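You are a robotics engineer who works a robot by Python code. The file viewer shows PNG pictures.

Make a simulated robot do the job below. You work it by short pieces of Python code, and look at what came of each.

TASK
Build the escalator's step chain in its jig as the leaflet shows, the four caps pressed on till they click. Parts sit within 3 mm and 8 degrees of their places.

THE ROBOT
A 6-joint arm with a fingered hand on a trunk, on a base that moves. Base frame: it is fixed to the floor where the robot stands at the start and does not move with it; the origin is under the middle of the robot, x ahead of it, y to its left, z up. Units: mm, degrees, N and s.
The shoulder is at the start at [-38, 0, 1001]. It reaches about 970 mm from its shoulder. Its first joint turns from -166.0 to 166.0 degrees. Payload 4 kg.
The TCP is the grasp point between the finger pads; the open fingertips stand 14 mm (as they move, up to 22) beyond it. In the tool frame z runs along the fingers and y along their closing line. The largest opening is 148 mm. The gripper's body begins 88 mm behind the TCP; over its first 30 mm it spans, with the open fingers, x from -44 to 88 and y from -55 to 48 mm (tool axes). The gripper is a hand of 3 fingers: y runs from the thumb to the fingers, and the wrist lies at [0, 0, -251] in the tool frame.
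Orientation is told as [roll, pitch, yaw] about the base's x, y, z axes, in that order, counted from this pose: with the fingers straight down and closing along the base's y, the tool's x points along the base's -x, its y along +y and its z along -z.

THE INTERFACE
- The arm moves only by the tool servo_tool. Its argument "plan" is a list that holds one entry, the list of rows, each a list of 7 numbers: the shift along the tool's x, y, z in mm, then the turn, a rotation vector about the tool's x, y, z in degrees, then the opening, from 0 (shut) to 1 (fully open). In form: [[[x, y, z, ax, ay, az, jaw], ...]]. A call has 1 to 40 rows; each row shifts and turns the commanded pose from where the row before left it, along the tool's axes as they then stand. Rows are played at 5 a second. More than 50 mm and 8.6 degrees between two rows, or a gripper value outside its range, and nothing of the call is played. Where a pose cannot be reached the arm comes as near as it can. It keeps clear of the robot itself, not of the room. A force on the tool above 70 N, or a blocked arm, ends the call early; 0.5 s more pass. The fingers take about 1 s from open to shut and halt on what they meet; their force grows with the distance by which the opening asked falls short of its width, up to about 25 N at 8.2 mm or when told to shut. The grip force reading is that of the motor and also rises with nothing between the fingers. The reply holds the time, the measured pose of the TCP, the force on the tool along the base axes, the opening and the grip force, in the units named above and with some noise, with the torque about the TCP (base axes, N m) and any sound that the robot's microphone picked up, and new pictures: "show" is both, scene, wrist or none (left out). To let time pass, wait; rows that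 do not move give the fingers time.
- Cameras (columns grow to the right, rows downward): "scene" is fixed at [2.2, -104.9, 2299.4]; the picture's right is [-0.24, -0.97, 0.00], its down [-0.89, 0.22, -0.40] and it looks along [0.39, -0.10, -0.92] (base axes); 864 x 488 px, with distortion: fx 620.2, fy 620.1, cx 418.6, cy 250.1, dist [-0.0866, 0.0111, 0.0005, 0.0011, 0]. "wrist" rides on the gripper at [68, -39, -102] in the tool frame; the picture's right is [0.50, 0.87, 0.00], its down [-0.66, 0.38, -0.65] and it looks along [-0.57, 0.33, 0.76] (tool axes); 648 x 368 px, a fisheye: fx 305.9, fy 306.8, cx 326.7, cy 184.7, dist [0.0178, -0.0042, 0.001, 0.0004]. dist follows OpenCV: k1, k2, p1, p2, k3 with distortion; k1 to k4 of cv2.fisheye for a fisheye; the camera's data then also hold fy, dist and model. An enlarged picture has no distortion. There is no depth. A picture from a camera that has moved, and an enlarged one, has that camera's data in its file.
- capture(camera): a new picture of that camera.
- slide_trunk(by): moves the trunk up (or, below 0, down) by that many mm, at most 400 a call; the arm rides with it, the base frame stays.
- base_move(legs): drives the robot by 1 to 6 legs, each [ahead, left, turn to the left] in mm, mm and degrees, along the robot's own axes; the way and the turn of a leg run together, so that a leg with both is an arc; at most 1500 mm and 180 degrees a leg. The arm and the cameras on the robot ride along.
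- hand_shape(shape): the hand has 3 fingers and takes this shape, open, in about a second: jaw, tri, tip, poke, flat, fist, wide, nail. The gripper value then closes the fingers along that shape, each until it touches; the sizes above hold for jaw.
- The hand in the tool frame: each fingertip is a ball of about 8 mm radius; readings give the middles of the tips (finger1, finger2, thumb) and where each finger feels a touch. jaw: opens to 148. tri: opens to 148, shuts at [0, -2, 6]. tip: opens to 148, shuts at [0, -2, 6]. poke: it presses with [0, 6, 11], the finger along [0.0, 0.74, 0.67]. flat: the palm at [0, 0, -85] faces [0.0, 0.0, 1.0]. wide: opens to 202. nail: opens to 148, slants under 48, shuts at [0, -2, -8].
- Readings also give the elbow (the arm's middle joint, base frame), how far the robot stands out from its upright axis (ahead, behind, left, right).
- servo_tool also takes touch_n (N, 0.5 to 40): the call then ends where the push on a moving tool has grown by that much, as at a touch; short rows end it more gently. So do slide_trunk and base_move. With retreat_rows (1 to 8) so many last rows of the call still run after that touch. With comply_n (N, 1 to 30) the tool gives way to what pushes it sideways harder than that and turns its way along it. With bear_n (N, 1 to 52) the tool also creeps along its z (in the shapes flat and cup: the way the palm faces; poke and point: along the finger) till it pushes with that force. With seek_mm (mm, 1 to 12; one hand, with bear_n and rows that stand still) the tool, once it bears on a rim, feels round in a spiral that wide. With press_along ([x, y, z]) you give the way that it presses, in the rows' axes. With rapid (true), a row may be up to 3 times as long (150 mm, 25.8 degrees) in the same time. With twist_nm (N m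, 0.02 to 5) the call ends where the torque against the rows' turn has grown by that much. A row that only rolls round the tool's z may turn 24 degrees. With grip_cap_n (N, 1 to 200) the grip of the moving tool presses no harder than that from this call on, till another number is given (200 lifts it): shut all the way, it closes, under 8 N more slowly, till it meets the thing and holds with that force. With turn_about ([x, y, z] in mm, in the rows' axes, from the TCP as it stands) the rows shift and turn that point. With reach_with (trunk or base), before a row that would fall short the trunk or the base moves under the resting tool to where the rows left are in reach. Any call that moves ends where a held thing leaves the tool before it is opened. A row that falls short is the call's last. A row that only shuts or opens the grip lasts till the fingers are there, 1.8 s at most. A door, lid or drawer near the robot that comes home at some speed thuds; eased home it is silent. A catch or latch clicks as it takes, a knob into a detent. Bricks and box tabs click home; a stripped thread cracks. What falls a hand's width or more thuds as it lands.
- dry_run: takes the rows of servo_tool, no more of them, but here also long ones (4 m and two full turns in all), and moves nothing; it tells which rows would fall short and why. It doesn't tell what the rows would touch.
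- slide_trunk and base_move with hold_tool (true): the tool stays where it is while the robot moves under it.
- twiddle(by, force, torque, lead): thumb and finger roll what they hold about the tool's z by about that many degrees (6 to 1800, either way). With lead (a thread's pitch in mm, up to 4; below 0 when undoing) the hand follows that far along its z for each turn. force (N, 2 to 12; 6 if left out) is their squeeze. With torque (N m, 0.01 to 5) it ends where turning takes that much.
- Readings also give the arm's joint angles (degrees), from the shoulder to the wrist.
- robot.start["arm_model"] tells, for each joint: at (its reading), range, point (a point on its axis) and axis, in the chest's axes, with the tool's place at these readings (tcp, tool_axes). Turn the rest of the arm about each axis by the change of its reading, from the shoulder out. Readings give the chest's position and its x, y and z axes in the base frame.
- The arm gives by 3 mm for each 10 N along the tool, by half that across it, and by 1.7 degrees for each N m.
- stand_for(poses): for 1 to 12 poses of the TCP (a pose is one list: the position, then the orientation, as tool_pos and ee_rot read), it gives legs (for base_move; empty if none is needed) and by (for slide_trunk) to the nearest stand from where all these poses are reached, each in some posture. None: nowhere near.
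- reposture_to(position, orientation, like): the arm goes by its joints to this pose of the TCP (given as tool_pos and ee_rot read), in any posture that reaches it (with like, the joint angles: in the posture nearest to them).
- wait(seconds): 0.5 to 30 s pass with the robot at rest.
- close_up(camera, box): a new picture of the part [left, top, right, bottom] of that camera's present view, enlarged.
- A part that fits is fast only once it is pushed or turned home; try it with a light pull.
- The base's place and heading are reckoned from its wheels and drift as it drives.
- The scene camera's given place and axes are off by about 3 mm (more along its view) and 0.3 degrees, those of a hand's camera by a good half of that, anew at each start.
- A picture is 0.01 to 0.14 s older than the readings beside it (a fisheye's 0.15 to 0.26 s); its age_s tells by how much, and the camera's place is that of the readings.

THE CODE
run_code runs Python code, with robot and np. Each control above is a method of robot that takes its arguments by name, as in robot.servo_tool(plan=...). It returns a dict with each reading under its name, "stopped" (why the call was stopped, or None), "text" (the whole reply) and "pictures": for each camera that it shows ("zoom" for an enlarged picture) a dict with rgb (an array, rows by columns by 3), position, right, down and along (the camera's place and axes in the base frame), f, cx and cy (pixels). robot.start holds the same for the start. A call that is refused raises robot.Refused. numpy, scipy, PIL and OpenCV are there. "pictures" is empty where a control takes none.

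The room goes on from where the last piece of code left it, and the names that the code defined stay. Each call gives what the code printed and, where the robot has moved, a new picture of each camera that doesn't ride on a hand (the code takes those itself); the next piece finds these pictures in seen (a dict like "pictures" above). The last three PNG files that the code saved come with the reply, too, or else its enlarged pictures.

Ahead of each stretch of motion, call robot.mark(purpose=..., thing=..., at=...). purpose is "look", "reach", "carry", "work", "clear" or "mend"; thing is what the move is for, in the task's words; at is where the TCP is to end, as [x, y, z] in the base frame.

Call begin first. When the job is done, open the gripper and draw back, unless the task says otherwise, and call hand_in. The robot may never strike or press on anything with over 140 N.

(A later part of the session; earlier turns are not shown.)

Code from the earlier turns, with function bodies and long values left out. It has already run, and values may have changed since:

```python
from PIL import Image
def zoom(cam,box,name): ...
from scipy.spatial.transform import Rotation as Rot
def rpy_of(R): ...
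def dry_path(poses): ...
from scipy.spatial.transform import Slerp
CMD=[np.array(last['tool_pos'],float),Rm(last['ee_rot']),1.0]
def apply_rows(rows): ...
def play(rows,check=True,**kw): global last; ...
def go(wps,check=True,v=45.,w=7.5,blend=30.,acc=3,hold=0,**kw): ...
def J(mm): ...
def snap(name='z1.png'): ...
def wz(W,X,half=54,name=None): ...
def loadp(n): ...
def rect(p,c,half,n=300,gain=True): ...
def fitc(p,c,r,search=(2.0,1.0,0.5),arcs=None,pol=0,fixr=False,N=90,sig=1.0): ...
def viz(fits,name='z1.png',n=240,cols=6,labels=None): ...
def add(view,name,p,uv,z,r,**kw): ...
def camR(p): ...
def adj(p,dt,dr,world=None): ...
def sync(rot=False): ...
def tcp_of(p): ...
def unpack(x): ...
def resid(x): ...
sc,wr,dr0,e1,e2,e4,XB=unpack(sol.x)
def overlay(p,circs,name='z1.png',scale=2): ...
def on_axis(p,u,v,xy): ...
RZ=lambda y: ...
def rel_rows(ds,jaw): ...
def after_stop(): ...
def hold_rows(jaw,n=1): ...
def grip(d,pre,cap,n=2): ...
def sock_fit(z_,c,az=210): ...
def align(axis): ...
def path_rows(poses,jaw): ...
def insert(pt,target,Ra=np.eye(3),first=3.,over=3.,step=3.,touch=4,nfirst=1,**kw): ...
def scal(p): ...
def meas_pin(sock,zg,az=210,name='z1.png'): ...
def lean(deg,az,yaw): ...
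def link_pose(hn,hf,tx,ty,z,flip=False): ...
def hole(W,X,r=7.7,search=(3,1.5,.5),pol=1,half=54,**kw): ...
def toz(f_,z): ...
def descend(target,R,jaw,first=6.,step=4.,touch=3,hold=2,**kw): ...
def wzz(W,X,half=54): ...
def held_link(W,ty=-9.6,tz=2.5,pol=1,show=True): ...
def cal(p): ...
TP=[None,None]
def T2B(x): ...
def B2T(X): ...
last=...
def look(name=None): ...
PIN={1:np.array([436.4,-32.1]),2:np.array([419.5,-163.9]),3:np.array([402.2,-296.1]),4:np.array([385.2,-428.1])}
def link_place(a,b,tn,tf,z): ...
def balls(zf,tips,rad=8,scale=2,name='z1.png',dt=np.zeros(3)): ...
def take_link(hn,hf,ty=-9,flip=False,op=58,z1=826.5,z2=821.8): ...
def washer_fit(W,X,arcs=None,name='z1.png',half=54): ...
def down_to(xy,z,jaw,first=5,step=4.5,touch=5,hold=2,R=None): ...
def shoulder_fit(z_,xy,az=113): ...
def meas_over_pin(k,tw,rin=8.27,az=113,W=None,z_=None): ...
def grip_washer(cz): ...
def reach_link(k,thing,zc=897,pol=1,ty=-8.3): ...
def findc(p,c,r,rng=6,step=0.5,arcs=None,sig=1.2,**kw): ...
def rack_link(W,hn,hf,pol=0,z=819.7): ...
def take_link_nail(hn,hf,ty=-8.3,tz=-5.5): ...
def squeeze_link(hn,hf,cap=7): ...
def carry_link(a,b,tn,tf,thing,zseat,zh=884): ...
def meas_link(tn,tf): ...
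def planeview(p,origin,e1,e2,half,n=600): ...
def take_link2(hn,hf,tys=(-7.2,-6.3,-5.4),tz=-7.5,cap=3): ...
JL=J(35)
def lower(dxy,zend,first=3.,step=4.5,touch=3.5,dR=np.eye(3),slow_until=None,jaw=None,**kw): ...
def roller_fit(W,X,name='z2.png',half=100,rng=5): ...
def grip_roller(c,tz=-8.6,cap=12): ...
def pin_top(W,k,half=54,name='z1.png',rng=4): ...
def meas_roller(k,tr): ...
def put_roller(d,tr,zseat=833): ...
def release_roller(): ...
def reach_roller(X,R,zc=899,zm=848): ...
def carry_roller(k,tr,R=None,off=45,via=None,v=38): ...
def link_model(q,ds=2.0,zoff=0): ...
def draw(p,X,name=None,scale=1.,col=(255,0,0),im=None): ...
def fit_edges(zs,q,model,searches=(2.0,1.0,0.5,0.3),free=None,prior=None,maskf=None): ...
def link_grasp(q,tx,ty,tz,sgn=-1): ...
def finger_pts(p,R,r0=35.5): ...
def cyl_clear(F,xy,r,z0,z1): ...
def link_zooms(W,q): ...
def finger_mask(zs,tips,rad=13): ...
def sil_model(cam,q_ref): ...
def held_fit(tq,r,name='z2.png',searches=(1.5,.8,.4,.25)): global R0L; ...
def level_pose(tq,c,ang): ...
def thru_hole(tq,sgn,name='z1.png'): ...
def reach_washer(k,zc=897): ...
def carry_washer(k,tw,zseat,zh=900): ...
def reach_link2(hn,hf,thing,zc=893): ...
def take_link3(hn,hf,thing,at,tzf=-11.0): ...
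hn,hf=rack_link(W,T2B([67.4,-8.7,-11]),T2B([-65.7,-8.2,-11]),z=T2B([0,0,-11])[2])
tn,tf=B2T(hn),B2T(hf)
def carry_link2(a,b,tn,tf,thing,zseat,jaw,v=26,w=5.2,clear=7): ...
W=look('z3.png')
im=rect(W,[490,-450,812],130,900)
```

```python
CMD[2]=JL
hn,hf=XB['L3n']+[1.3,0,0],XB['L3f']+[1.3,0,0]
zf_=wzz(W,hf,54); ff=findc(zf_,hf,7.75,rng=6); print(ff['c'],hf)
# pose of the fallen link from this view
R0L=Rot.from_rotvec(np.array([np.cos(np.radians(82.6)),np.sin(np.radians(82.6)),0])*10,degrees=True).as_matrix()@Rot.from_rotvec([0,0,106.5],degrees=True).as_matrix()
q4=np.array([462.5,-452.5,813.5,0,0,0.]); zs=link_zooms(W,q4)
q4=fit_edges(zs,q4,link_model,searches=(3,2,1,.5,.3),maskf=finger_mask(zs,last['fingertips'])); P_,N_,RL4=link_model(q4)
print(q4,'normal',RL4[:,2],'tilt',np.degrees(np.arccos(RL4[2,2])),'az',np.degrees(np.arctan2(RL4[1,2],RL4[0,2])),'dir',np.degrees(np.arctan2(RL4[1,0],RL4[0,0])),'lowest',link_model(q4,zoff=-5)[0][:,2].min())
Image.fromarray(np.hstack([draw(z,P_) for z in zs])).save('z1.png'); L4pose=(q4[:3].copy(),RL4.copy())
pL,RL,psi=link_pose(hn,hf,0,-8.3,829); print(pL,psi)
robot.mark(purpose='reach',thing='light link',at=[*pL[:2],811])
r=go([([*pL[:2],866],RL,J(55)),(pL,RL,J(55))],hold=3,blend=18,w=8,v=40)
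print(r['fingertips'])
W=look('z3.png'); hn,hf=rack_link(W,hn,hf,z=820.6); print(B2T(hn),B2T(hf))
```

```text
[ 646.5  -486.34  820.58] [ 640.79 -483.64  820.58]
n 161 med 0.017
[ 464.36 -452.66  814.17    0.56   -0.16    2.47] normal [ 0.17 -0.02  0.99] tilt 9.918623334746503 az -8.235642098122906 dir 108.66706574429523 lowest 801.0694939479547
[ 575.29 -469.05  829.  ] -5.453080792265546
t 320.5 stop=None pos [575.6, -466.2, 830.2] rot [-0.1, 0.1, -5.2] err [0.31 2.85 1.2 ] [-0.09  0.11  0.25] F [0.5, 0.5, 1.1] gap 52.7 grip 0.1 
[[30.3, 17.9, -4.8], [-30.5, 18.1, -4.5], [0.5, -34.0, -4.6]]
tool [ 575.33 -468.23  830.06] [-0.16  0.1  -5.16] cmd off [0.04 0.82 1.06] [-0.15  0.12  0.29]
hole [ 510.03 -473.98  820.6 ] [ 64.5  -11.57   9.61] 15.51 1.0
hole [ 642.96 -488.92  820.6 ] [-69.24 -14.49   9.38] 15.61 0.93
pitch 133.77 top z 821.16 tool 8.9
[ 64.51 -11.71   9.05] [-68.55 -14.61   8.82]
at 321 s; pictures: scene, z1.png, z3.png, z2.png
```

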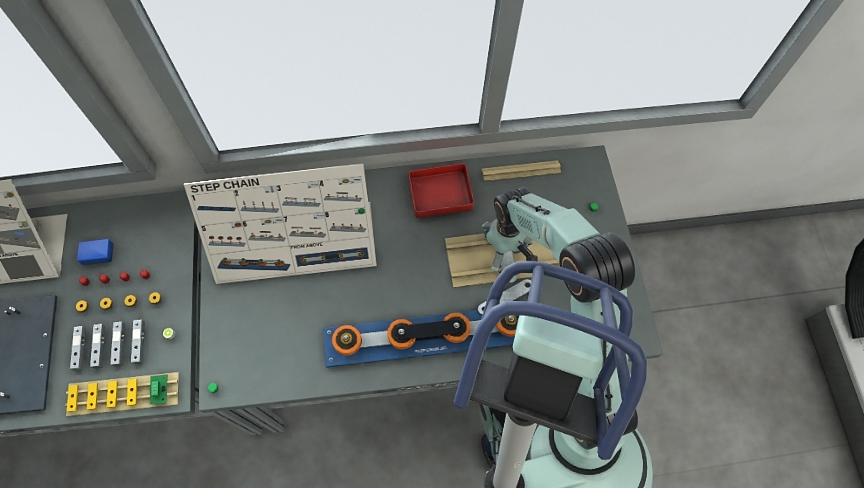

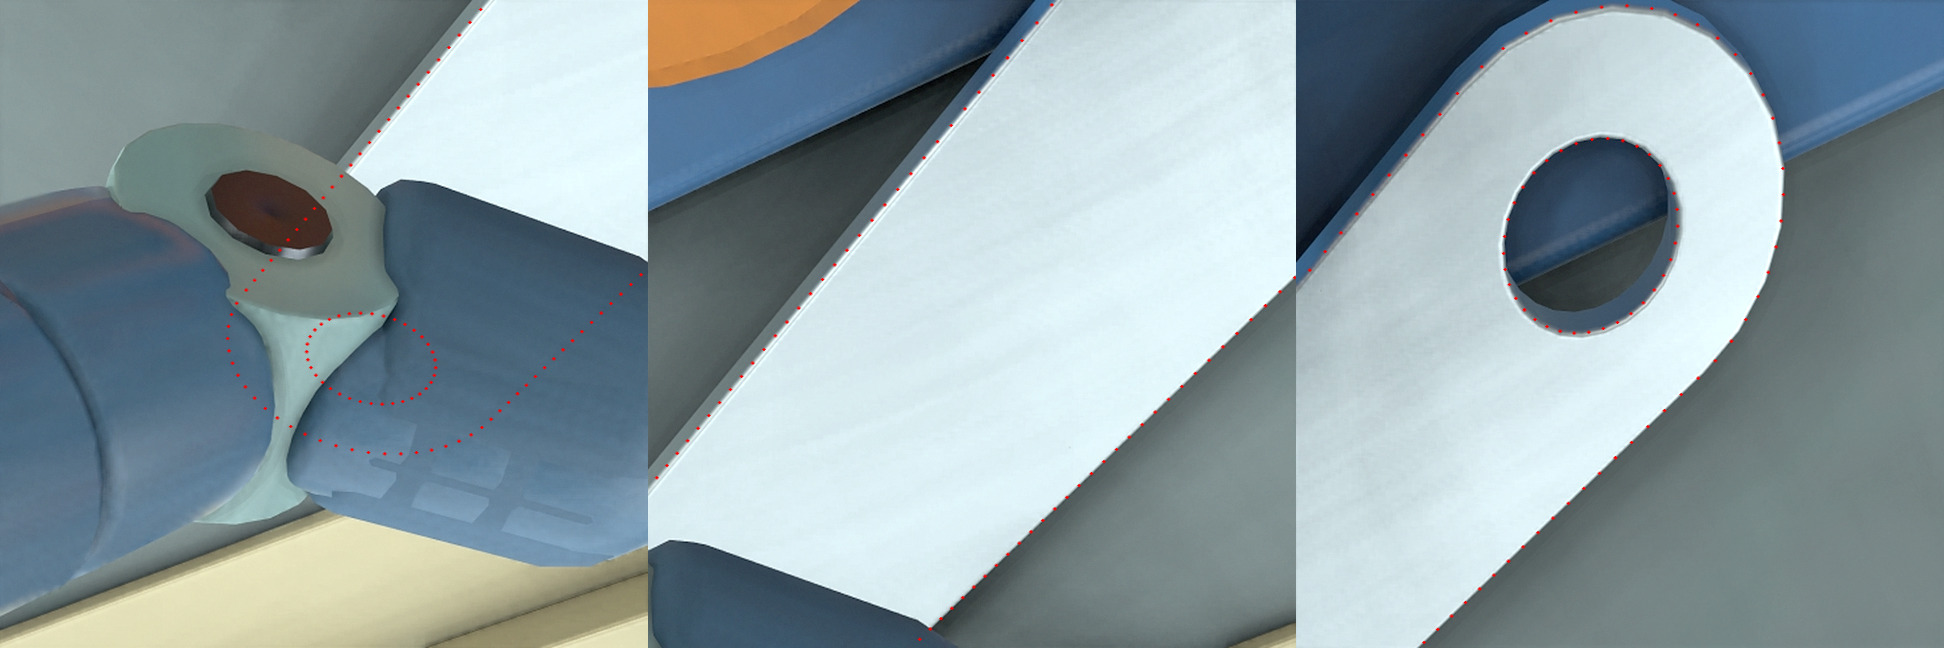

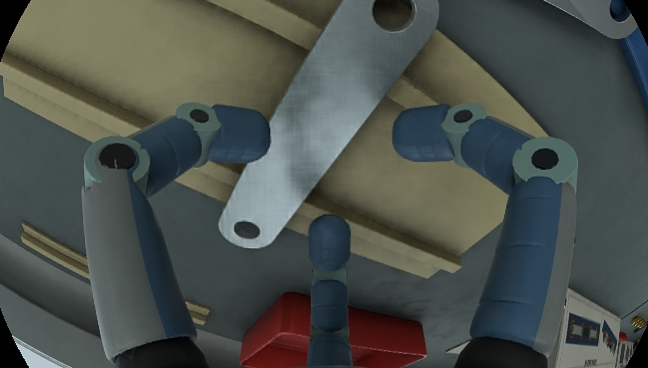

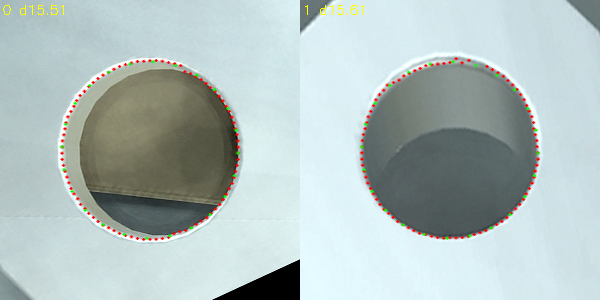

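```python
t0=(B2T(hn)+B2T(hf))/2; e=B2T(hn)-B2T(hf); ang=np.degrees(np.arctan2(e[1],e[0])); tzf=-9.7
dx,dy=t0[0]-1.0,t0[1]+8.0; dz=t0[2]+4.5
rows=[[dx*.6,dy*.6,0.8,0,0,ang,J(55)],[dx*.4,dy*.4,2.2,0,0,0,J(55)],[0,0,(dz-3)*.55,0,0,0,J(55)],[0,0,(dz-3)*.45,0,0,0,J(55)],[0,0,2.8,0,0,0,J(50)],[0,0,-tzf-7.3,0,0,0,J(47)],[0,0,0,0,0,0,J(47)]]
rows=[[float(x) for x in w_] for w_ in rows]+hold_rows(JL,4)
r=play(rows,grip_cap_n=6.0); print(r['fingertips'],r.get('touch'),r.get('mean force'))
W=look('z3.png'); hn,hf=rack_link(W,hn,hf,z=hn[2]); tn,tf=B2T(hn),B2T(hf); print(tn,tf)
assert r['grasp_force']>4.5 and all(t is not None for t in r['touch'])
robot.mark(purpose='carry',thing='light link',at=[438,-100,858])
r=play(rel_rows([[0,0,2],[0,0,4],[0,0,6],[0,0,4]],JL)+hold_rows(JL,2)); print(r['fingertips'],r.get('touch'),r.get('mean force'))
W=look('z3.png'); hn,hf=rack_link(W,T2B(tn),T2B(tf),z=T2B((tn+tf)/2)[2]); tn,tf=B2T(hn),B2T(hf); print(tn,tf)
```

```text
t 322.9 stop=None pos [577.6, -473.2, 810.5] rot [-0.2, 0.0, -6.5] err [-0.2   0.48 -0.92] [-0.2   0.02  0.2 ] F [0.5, 0.2, -0.3] gap 45.0 grip 5.9 
[[22.2, 14.9, -9.3], [-23.0, 16.3, -8.3], [-0.2, -29.1, -9.1]] [[22.3, 9.4, -8.9], [-23.6, 8.8, -8.7], [0.4, -25.2, -8.3]] [0.24, 0.03, 0.73]
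tool [ 578.42 -474.17  811.29] [-0.17  0.08 -6.54] cmd off [ 0.62 -0.49 -0.14] [-0.16  0.1   0.16]
hole [ 510.06 -474.47  821.16] [67.9  -8.11 -9.75] 15.58 1.0
hole [ 643.11 -489.82  821.16] [-66.04  -8.2   -9.95] 15.7 1.0
pitch 133.93 top z 821.73 tool -10.44
[ 67.89  -8.31 -10.32] [-65.21  -8.4  -10.52]
t 324.2 stop=None pos [578.8, -472.5, 827.4] rot [-0.2, 0.0, -6.5] err [0.38 1.67 0.11] [-0.2   0.02  0.2 ] F [-0.4, 0.1, -2.0] gap 40.4 grip 6.2 
[[22.5, 14.1, -8.6], [-23.0, 13.3, -9.8], [-0.2, -29.1, -9.1]] [[23.3, 8.4, -7.4], [-22.5, 7.7, -7.5], [0.8, -25.1, -0.7]] [-0.27, 0.25, -2.15]
tool [ 577.91 -473.2   827.36] [-0.17  0.1  -6.56] cmd off [-0.5   0.98  0.07] [-0.16  0.12  0.14]
hole [ 509.41 -475.37  837.81] [ 67.83 -10.01 -10.31] 15.36 0.9
hole [ 638.37 -489.02  837.81] [-61.84  -8.84 -10.52] 15.78 0.82
pitch 129.68 top z 835.4 tool -8.03
[67.85 -9.23 -7.9 ] [-65.22  -8.03  -8.11]
at 324 s; pictures: scene, z3.png, z2.png
```

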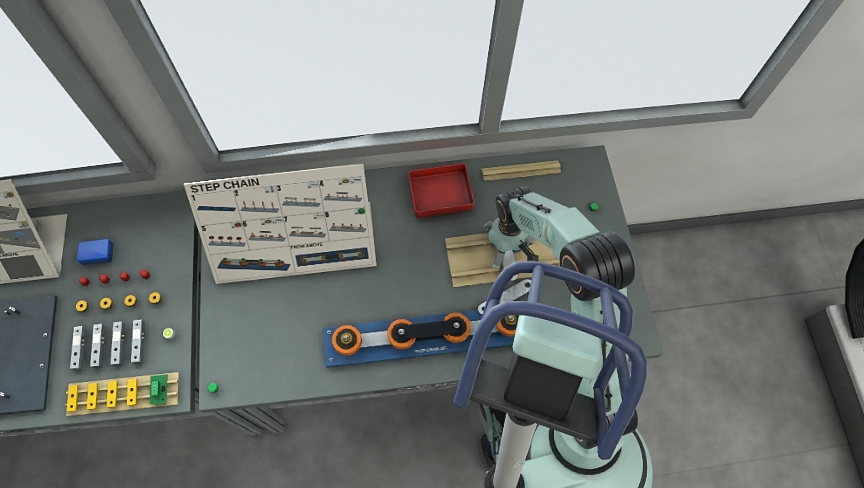

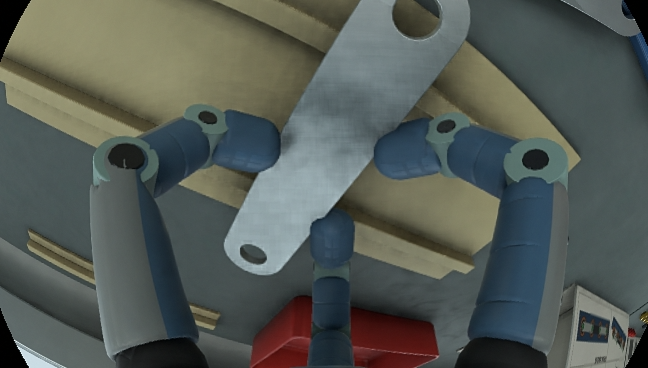

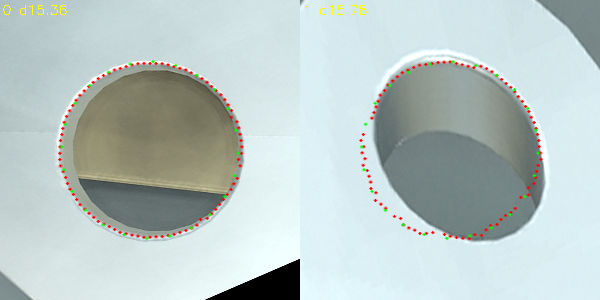

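```python
def held_fit2(tq,r,name='z2.png',searches=(2.5,1.5,.8,.4,.25)):
    global R0L
    W=look('z3.png'); R0L=TP[1]@tq[1]; q=np.r_[T2B(tq[0]),0,0,0]
    zs=link_zooms(W,q); q=fit_edges(zs,q,link_model,searches=searches,maskf=finger_mask(zs,r['fingertips']))
    P_,N_,RLk=link_model(q); tq=(B2T(q[:3]),TP[1].T@RLk); print(q[:3],tq[0],'roll',np.degrees(np.arcsin(tq[1][2,1])).round(2),'pitch',np.degrees(np.arcsin(tq[1][2,0])).round(2),'yaw',np.degrees(np.arcsin(tq[1][1,0])).round(2))
    Image.fromarray(np.hstack([draw(z,P_) for z in zs])).save(name); return tq
Lt0=np.array([[-1,0,0],[0,1,0],[0,0,-1.]])
tq=held_fit2((np.array([1.3,-9,-8.5]),Rot.from_rotvec([-10,0,0],degrees=True).as_matrix()@Lt0),r)
zt_=wzz(W,T2B([0,-27,-4]),30); Image.fromarray(zt_['rgb']).save('z1.png')
```

```text
tool [ 577.91 -473.2   827.36] [-0.17  0.1  -6.56] cmd off [0. 0. 0.] [-0.16  0.12  0.14]
n 211 med 0.067
[ 575.75 -481.98  834.59] [ 1.16 -9.   -7.2 ] roll -10.25 pitch -0.55 yaw 0.1
at 324 s; pictures: z3.png, z2.png, z1.png
```

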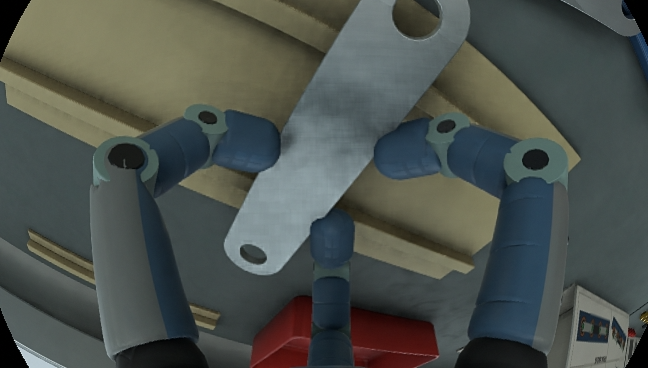

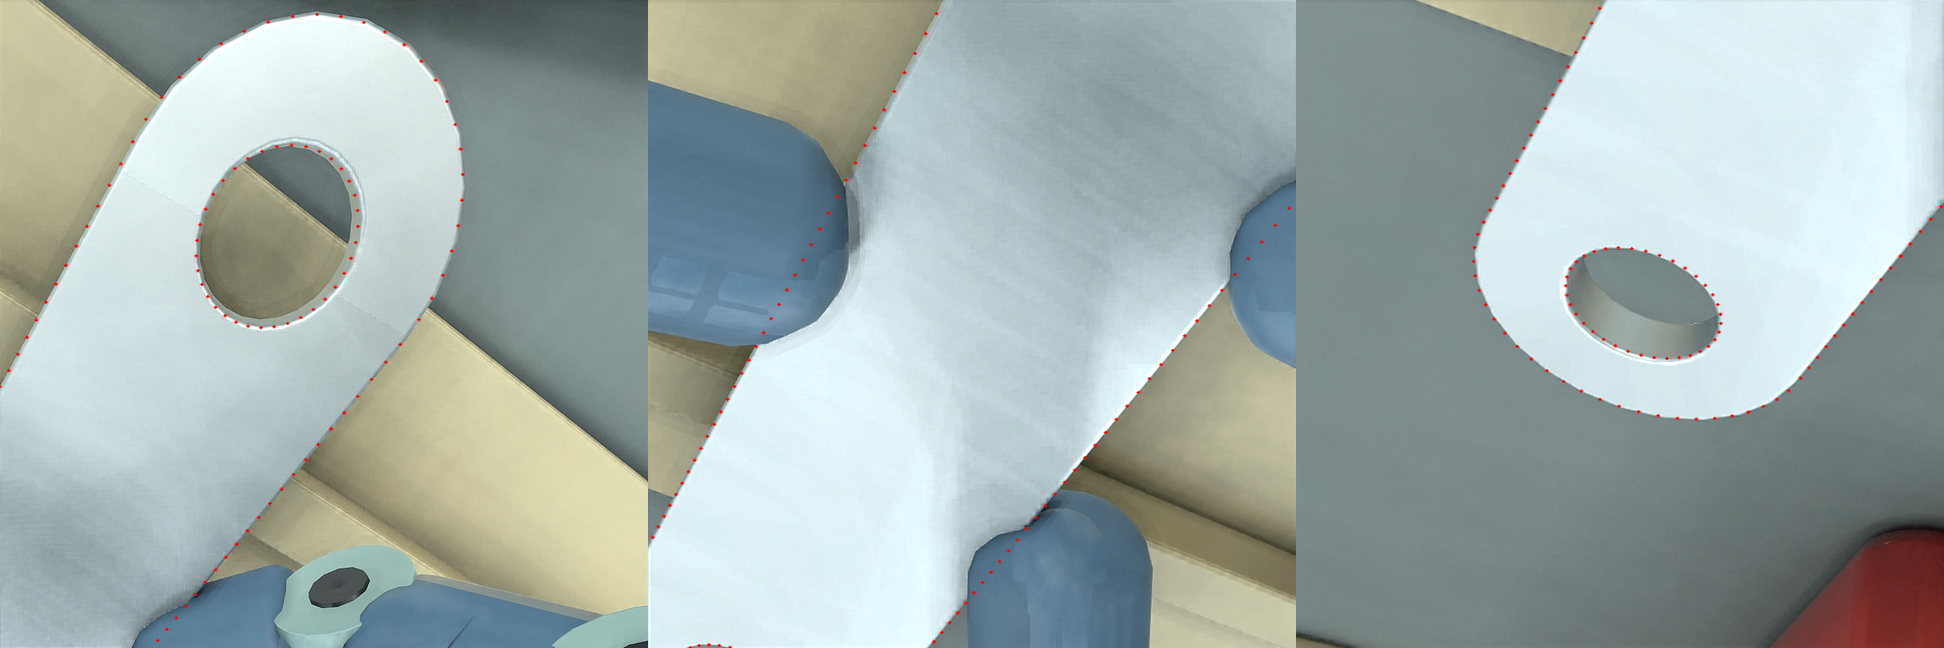

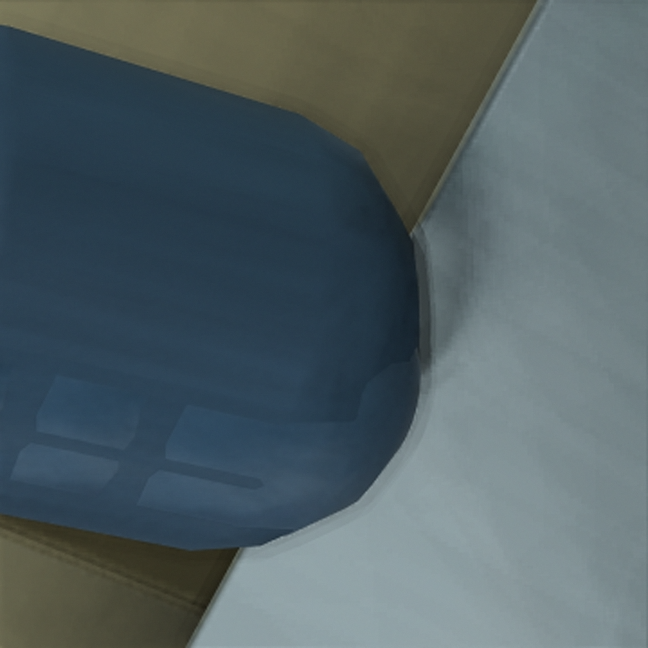

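```python
robot.mark(purpose='mend',thing='light link',at=[578,-473,805])
rows=rel_rows([[0,0,-3],[0,0,-4.5],[0,0,-3.5],[0,0,-2.3]],JL)+rel_rows([[0,-0.5,-0.5]],J(50))+rel_rows([[0,0,-1.5],[0,0,-2.0]],J(48))+hold_rows(J(48),1)+hold_rows(JL,3)+rel_rows([[0,0,-2],[0,0,-2],[0,0,-2]],JL)+hold_rows(JL,3)
r=play(rows,grip_cap_n=6.5); print(r['fingertips'],r.get('touch'),r.get('mean force'))
tq=held_fit2((np.array([1.2,-8.6,-15]),Lt0),r)
```

```text
t 328.2 stop=None pos [578.0, -473.6, 807.7] rot [-0.1, -0.2, -6.4] err [0.09 0.1  3.64] [-0.12 -0.19  0.3 ] F [-0.4, 0.7, 8.4] gap 43.8 grip 6.2 
[[21.9, 14.2, -9.7], [-20.7, 13.9, -10.5], [0.4, -31.6, -9.0]] [[20.9, 7.6, -10.0], [-26.5, 13.7, -8.1], [0.1, -26.0, -9.7]] [0.01, 0.24, 7.93]
tool [ 576.65 -474.36  807.38] [-0.11 -0.05 -6.51] cmd off [-1.26 -0.66  3.32] [-0.12 -0.04  0.19]
n 227 med 0.026
[ 574.85 -483.32  820.71] [  0.76  -9.14 -13.31] roll 1.09 pitch -0.04 yaw 0.03
at 328 s; pictures: scene, z3.png, z2.png
```

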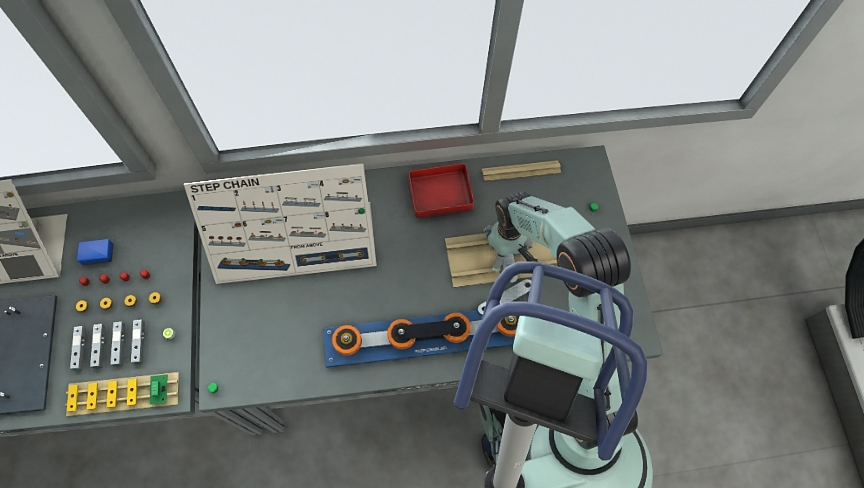

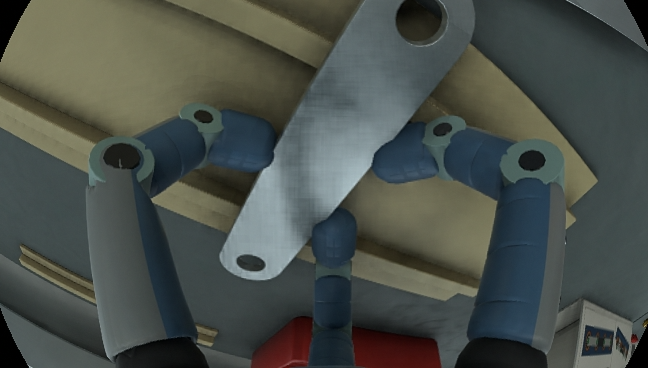

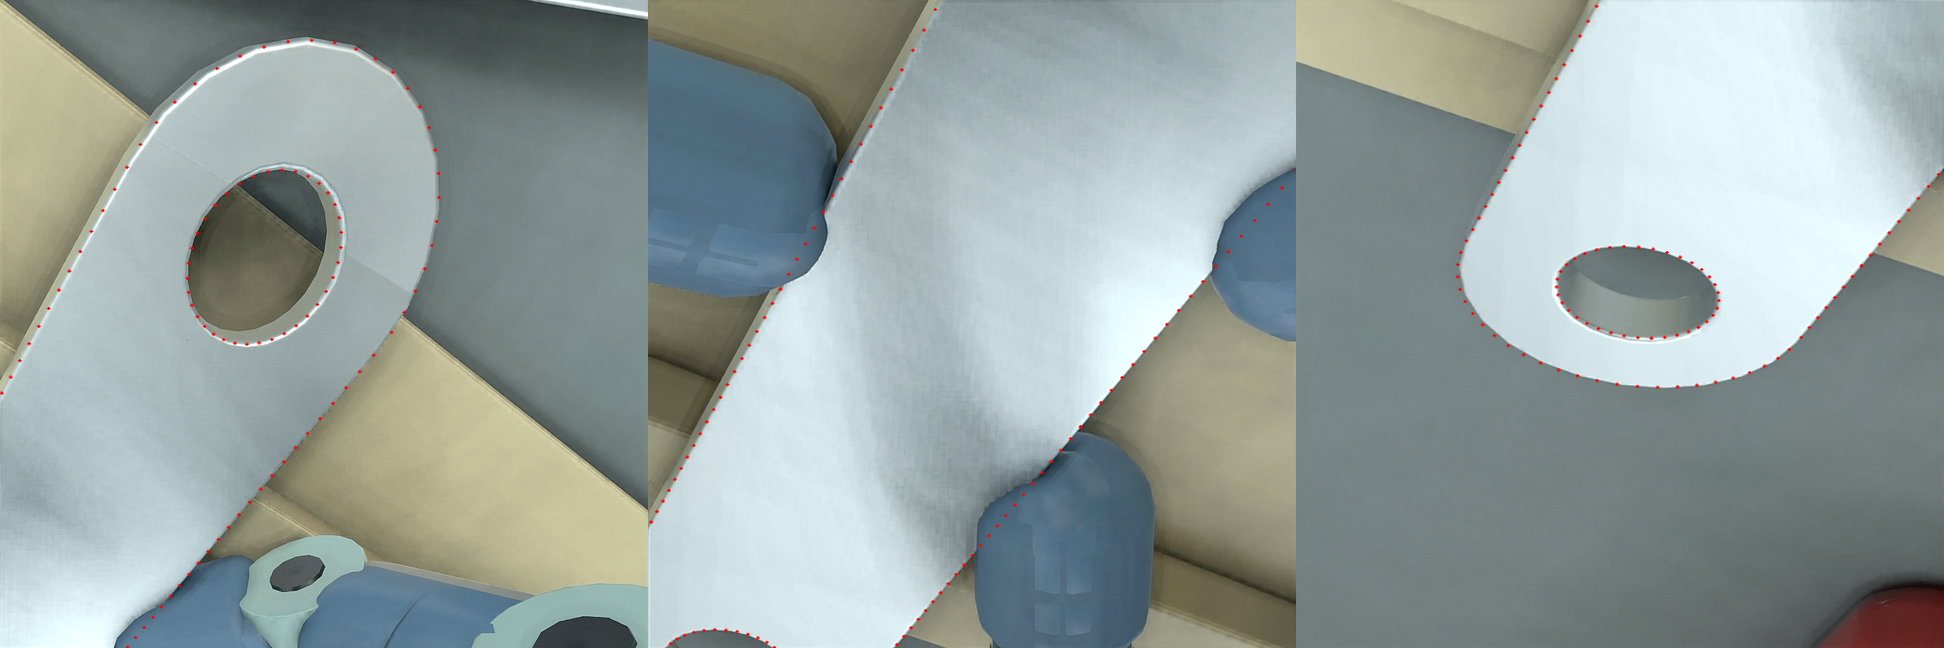

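```python
r=play([[1.2,0,0.5,-2,0,0,JL]]+hold_rows(JL,2),grip_cap_n=2); print(r['fingertips'],r.get('touch'),r.get('mean force'))
r=play(hold_rows(JL,4),grip_cap_n=6.8); print(r['fingertips'],r.get('touch'),r.get('mean force'))
tq=held_fit2(tq,r)
```

```text
t 329.2 stop=None pos [579.1, -472.6, 806.4] rot [2.1, -0.5, -6.4] err [ 3.64  1.62 -0.48] [ 0.04 -0.51  0.3 ] F [-0.3, -0.7, 7.1] gap 44.6 grip 2.4 
[[22.2, 15.3, -8.8], [-20.7, 13.9, -10.5], [-0.4, -31.4, -8.7]] [[25.8, 10.6, -8.7], [-27.9, 15.2, -7.7], [0.0, -25.8, -7.5]] [-0.77, 0.37, 7.9]
t 330.1 stop=None pos [579.1, -472.6, 805.9] rot [2.1, -0.5, -6.5] err [ 3.64  1.62 -0.98] [ 0.04 -0.51  0.2 ] F [-0.2, -0.2, 5.9] gap 44.5 grip 7.2 
[[21.1, 14.0, -9.6], [-19.9, 13.6, -11.1], [-0.4, -30.4, -8.4]] [[21.8, 8.7, -10.2], [-27.1, 14.0, -8.9], [0.3, -25.8, -8.6]] [-0.39, 0.03, 6.28]
tool [ 577.25 -473.46  805.24] [ 2.03 -0.32 -6.51] cmd off [ 1.8   0.76 -1.64] [-0.01 -0.32  0.19]
n 217 med 0.024
[ 575.16 -482.94  819.64] [  0.92  -9.14 -14.74] roll 3.01 pitch 0.26 yaw 0.01
at 330 s; pictures: scene, z3.png, z2.png
```

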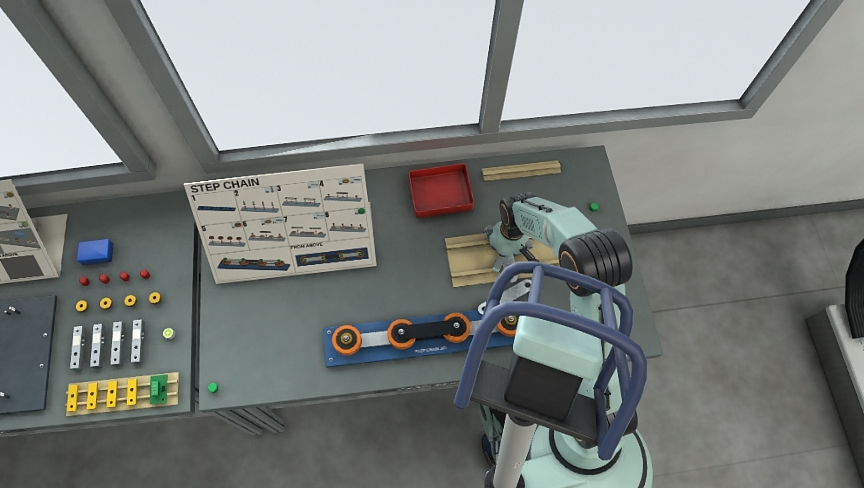

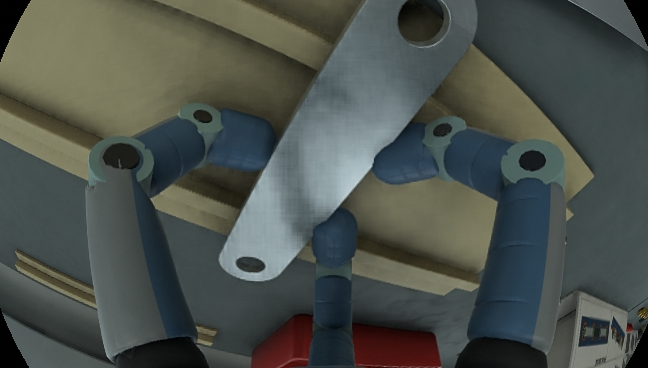

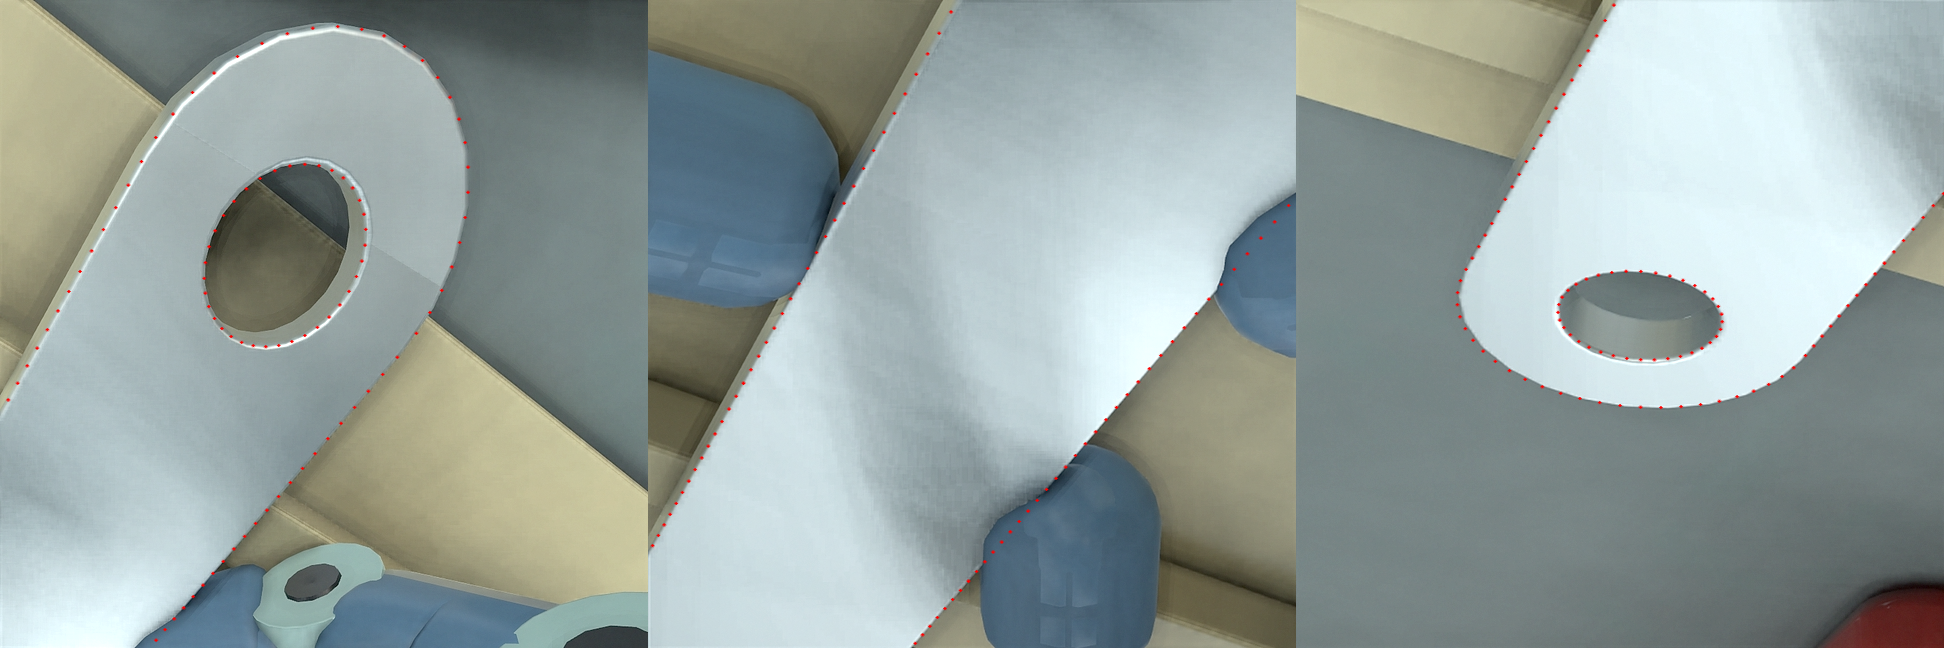

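```python
robot.mark(purpose='carry',thing='light link',at=[438,-100,854])
r=play(rel_rows([[0,0,2],[0,0,4],[0,0,6],[0,0,6],[0,0,3]],JL)+hold_rows(JL,2)); print(r['fingertips'],r.get('touch'),r.get('mean force'))
tq=held_fit2(tq,r)
```

```text
t 331.6 stop=None pos [577.5, -473.5, 825.2] rot [2.0, -0.1, -6.4] err [ 0.25 -0.05 -1.04] [-0.01 -0.1   0.3 ] F [0.5, -0.1, -3.6] gap 43.7 grip 6.5 
[[21.1, 14.0, -9.6], [-20.9, 13.5, -9.7], [-0.4, -30.4, -8.4]] [[21.0, 8.0, -9.7], [-21.3, 7.5, -10.2], [0.8, -25.9, -8.0]] [-0.04, 0.0, -1.93]
tool [ 577.13 -472.98  824.3 ] [ 1.9   0.05 -6.42] cmd off [-0.13  0.47 -1.94] [-0.09  0.06  0.28]
n 231 med 0.036
[ 575.42 -482.4   837.32] [  0.66  -9.11 -13.33] roll 1.32 pitch 1.15 yaw 0.1
at 332 s; pictures: scene, z3.png, z2.png
```

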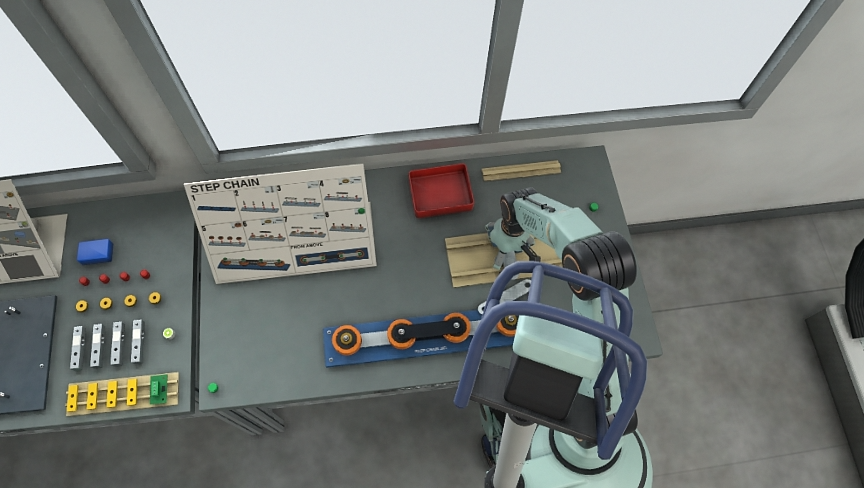

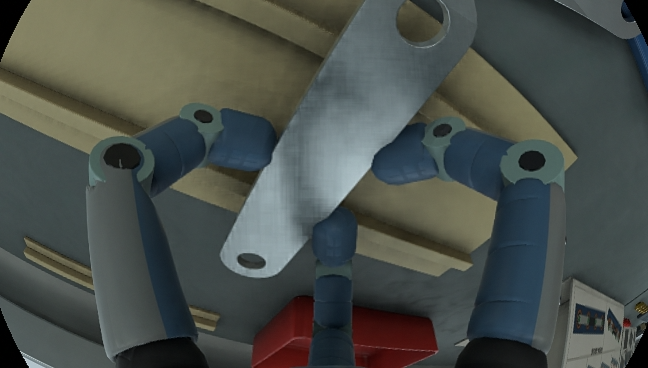

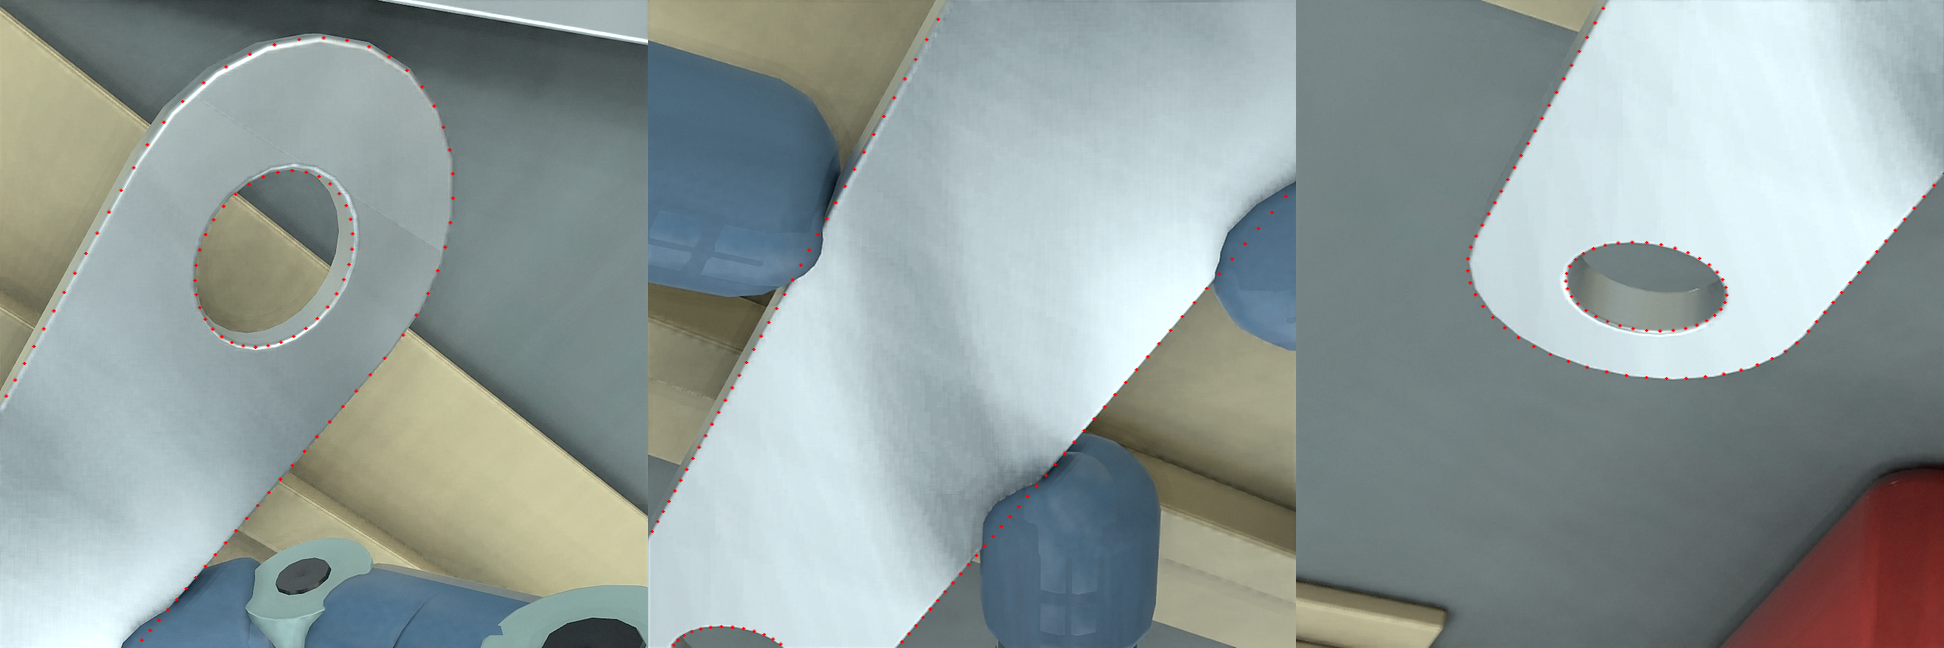

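```python
pS,RS=level_pose(tq,[538,-140,840],262.55); print(pS,rpy_of(RS))
S_=Slerp([0,1],Rot.from_matrix([CMD[1],RS]))
r=go([([562,-310,827.5],S_([0.5]).as_matrix()[0],JL),(pS,RS,JL)],hold=2,v=18,w=4.5,acc=4,blend=60); print(r['fingertips'],r.get('touch'),r.get('mean force'))
assert not r['stopped']
tq=held_fit2(tq,r)
```

```text
[ 547.21 -142.15  826.9 ] [  1.32  -1.15 -97.57]
t 336.9 stop=None pos [545.4, -143.8, 827.1] rot [1.5, -1.0, -97.3] err [-1.8  -1.65  0.19] [ 0.12 -0.19  0.27] F [-0.5, -0.3, -1.4] gap 43.3 grip 7.2 
[[19.7, 13.9, -8.9], [-20.0, 13.7, -11.2], [0.2, -32.5, -8.1]] [[20.0, 8.1, -8.3], [-19.7, 7.5, -10.3], [0.3, -26.6, -7.9]] [-0.09, 0.54, -1.95]
tool [ 545.46 -142.84  826.73] [  1.42  -0.85 -97.16] cmd off [-1.75 -0.69 -0.18] [ 0.28 -0.14  0.41]
n 223 med 0.031
[ 535.97 -140.57  839.21] [  0.88  -9.38 -12.74] roll 1.11 pitch -0.15 yaw 0.2
at 337 s; pictures: scene, z3.png, z2.png
```

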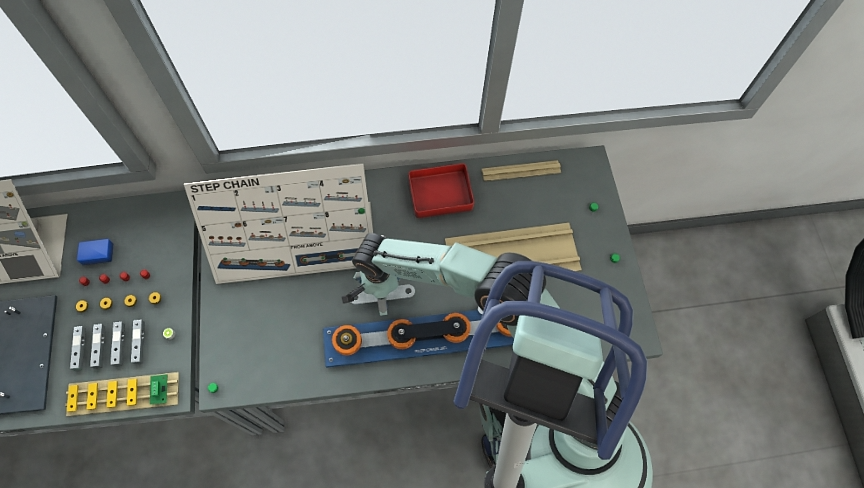

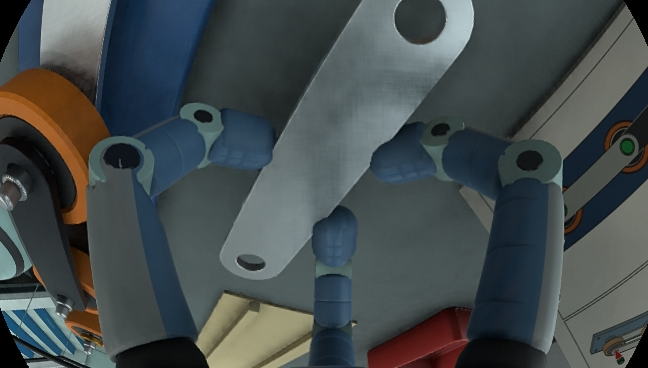

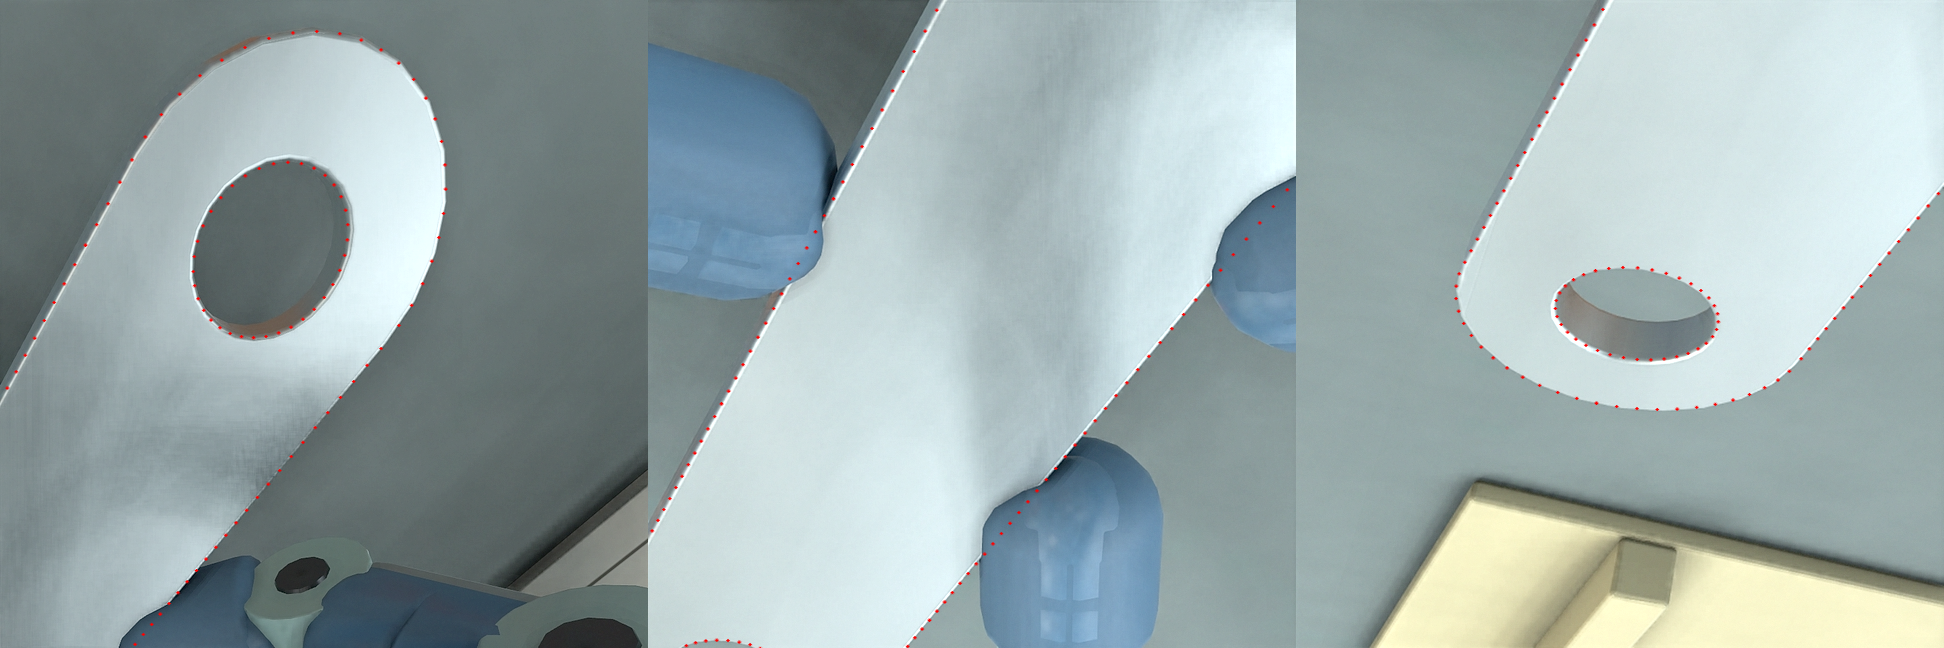

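```python
cm=(PIN[1]+PIN[2])/2
tq[1][:]=Rot.from_rotvec([-0.9,0,0],degrees=True).as_matrix()@tq[1]
print('roll',np.degrees(np.arcsin(tq[1][2,1])))
pS,RS=level_pose(tq,[*cm,888.5],262.55); print(pS,rpy_of(RS))
r=go([(np.r_[(CMD[0]*0.85+pS*0.15)[:2],pS[2]+6],RS,JL),(pS+[0,0,5],RS,JL),(pS,RS,JL)],hold=3,v=16,w=3,acc=3,blend=18); print(r['fingertips'],r.get('touch'),r.get('mean force'))
assert not r['stopped']
tq=held_fit2(tq,r)
h,hf_,f_=thru_hole(tq,-1)
```

```text
roll 0.21463911834486332
[ 439.68 -101.19  875.79] [  0.21   0.15 -97.65]
t 340.0 stop=None pos [439.5, -101.1, 876.6] rot [0.1, 0.2, -97.2] err [-0.18  0.09  0.81] [0.06 0.1  0.45] F [-0.2, -0.2, -2.6] gap 43.3 grip 6.9 
[[19.7, 13.9, -8.9], [-20.0, 13.7, -11.2], [0.2, -32.5, -8.1]] [[20.0, 7.7, -9.0], [-20.1, 8.4, -10.3], [0.2, -25.5, -7.1]] [-0.05, 0.26, -2.06]
tool [ 439.39 -102.3   875.59] [  0.04   0.2  -97.2 ] cmd off [-0.29 -1.11 -0.21] [0.07 0.17 0.45]
n 205 med 0.051
[ 429.48 -100.28  888.51] [  0.81 -10.08 -12.93] roll -2.66 pitch 0.2 yaw 0.25
tool [ 439.39 -102.3   875.59] [  0.04   0.2  -97.2 ] cmd off [0. 0. 0.] [0.07 0.17 0.45]
hole [437.52 -34.2  888.98] far [ 421.44 -166.35  888.05] pin [437.14 -37.64 877.4 ] 6.28 0.88 offset [-0.38 -3.44] dir -96.94089257254875
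at 340 s; pictures: scene, z3.png, z2.png, z1.png
```

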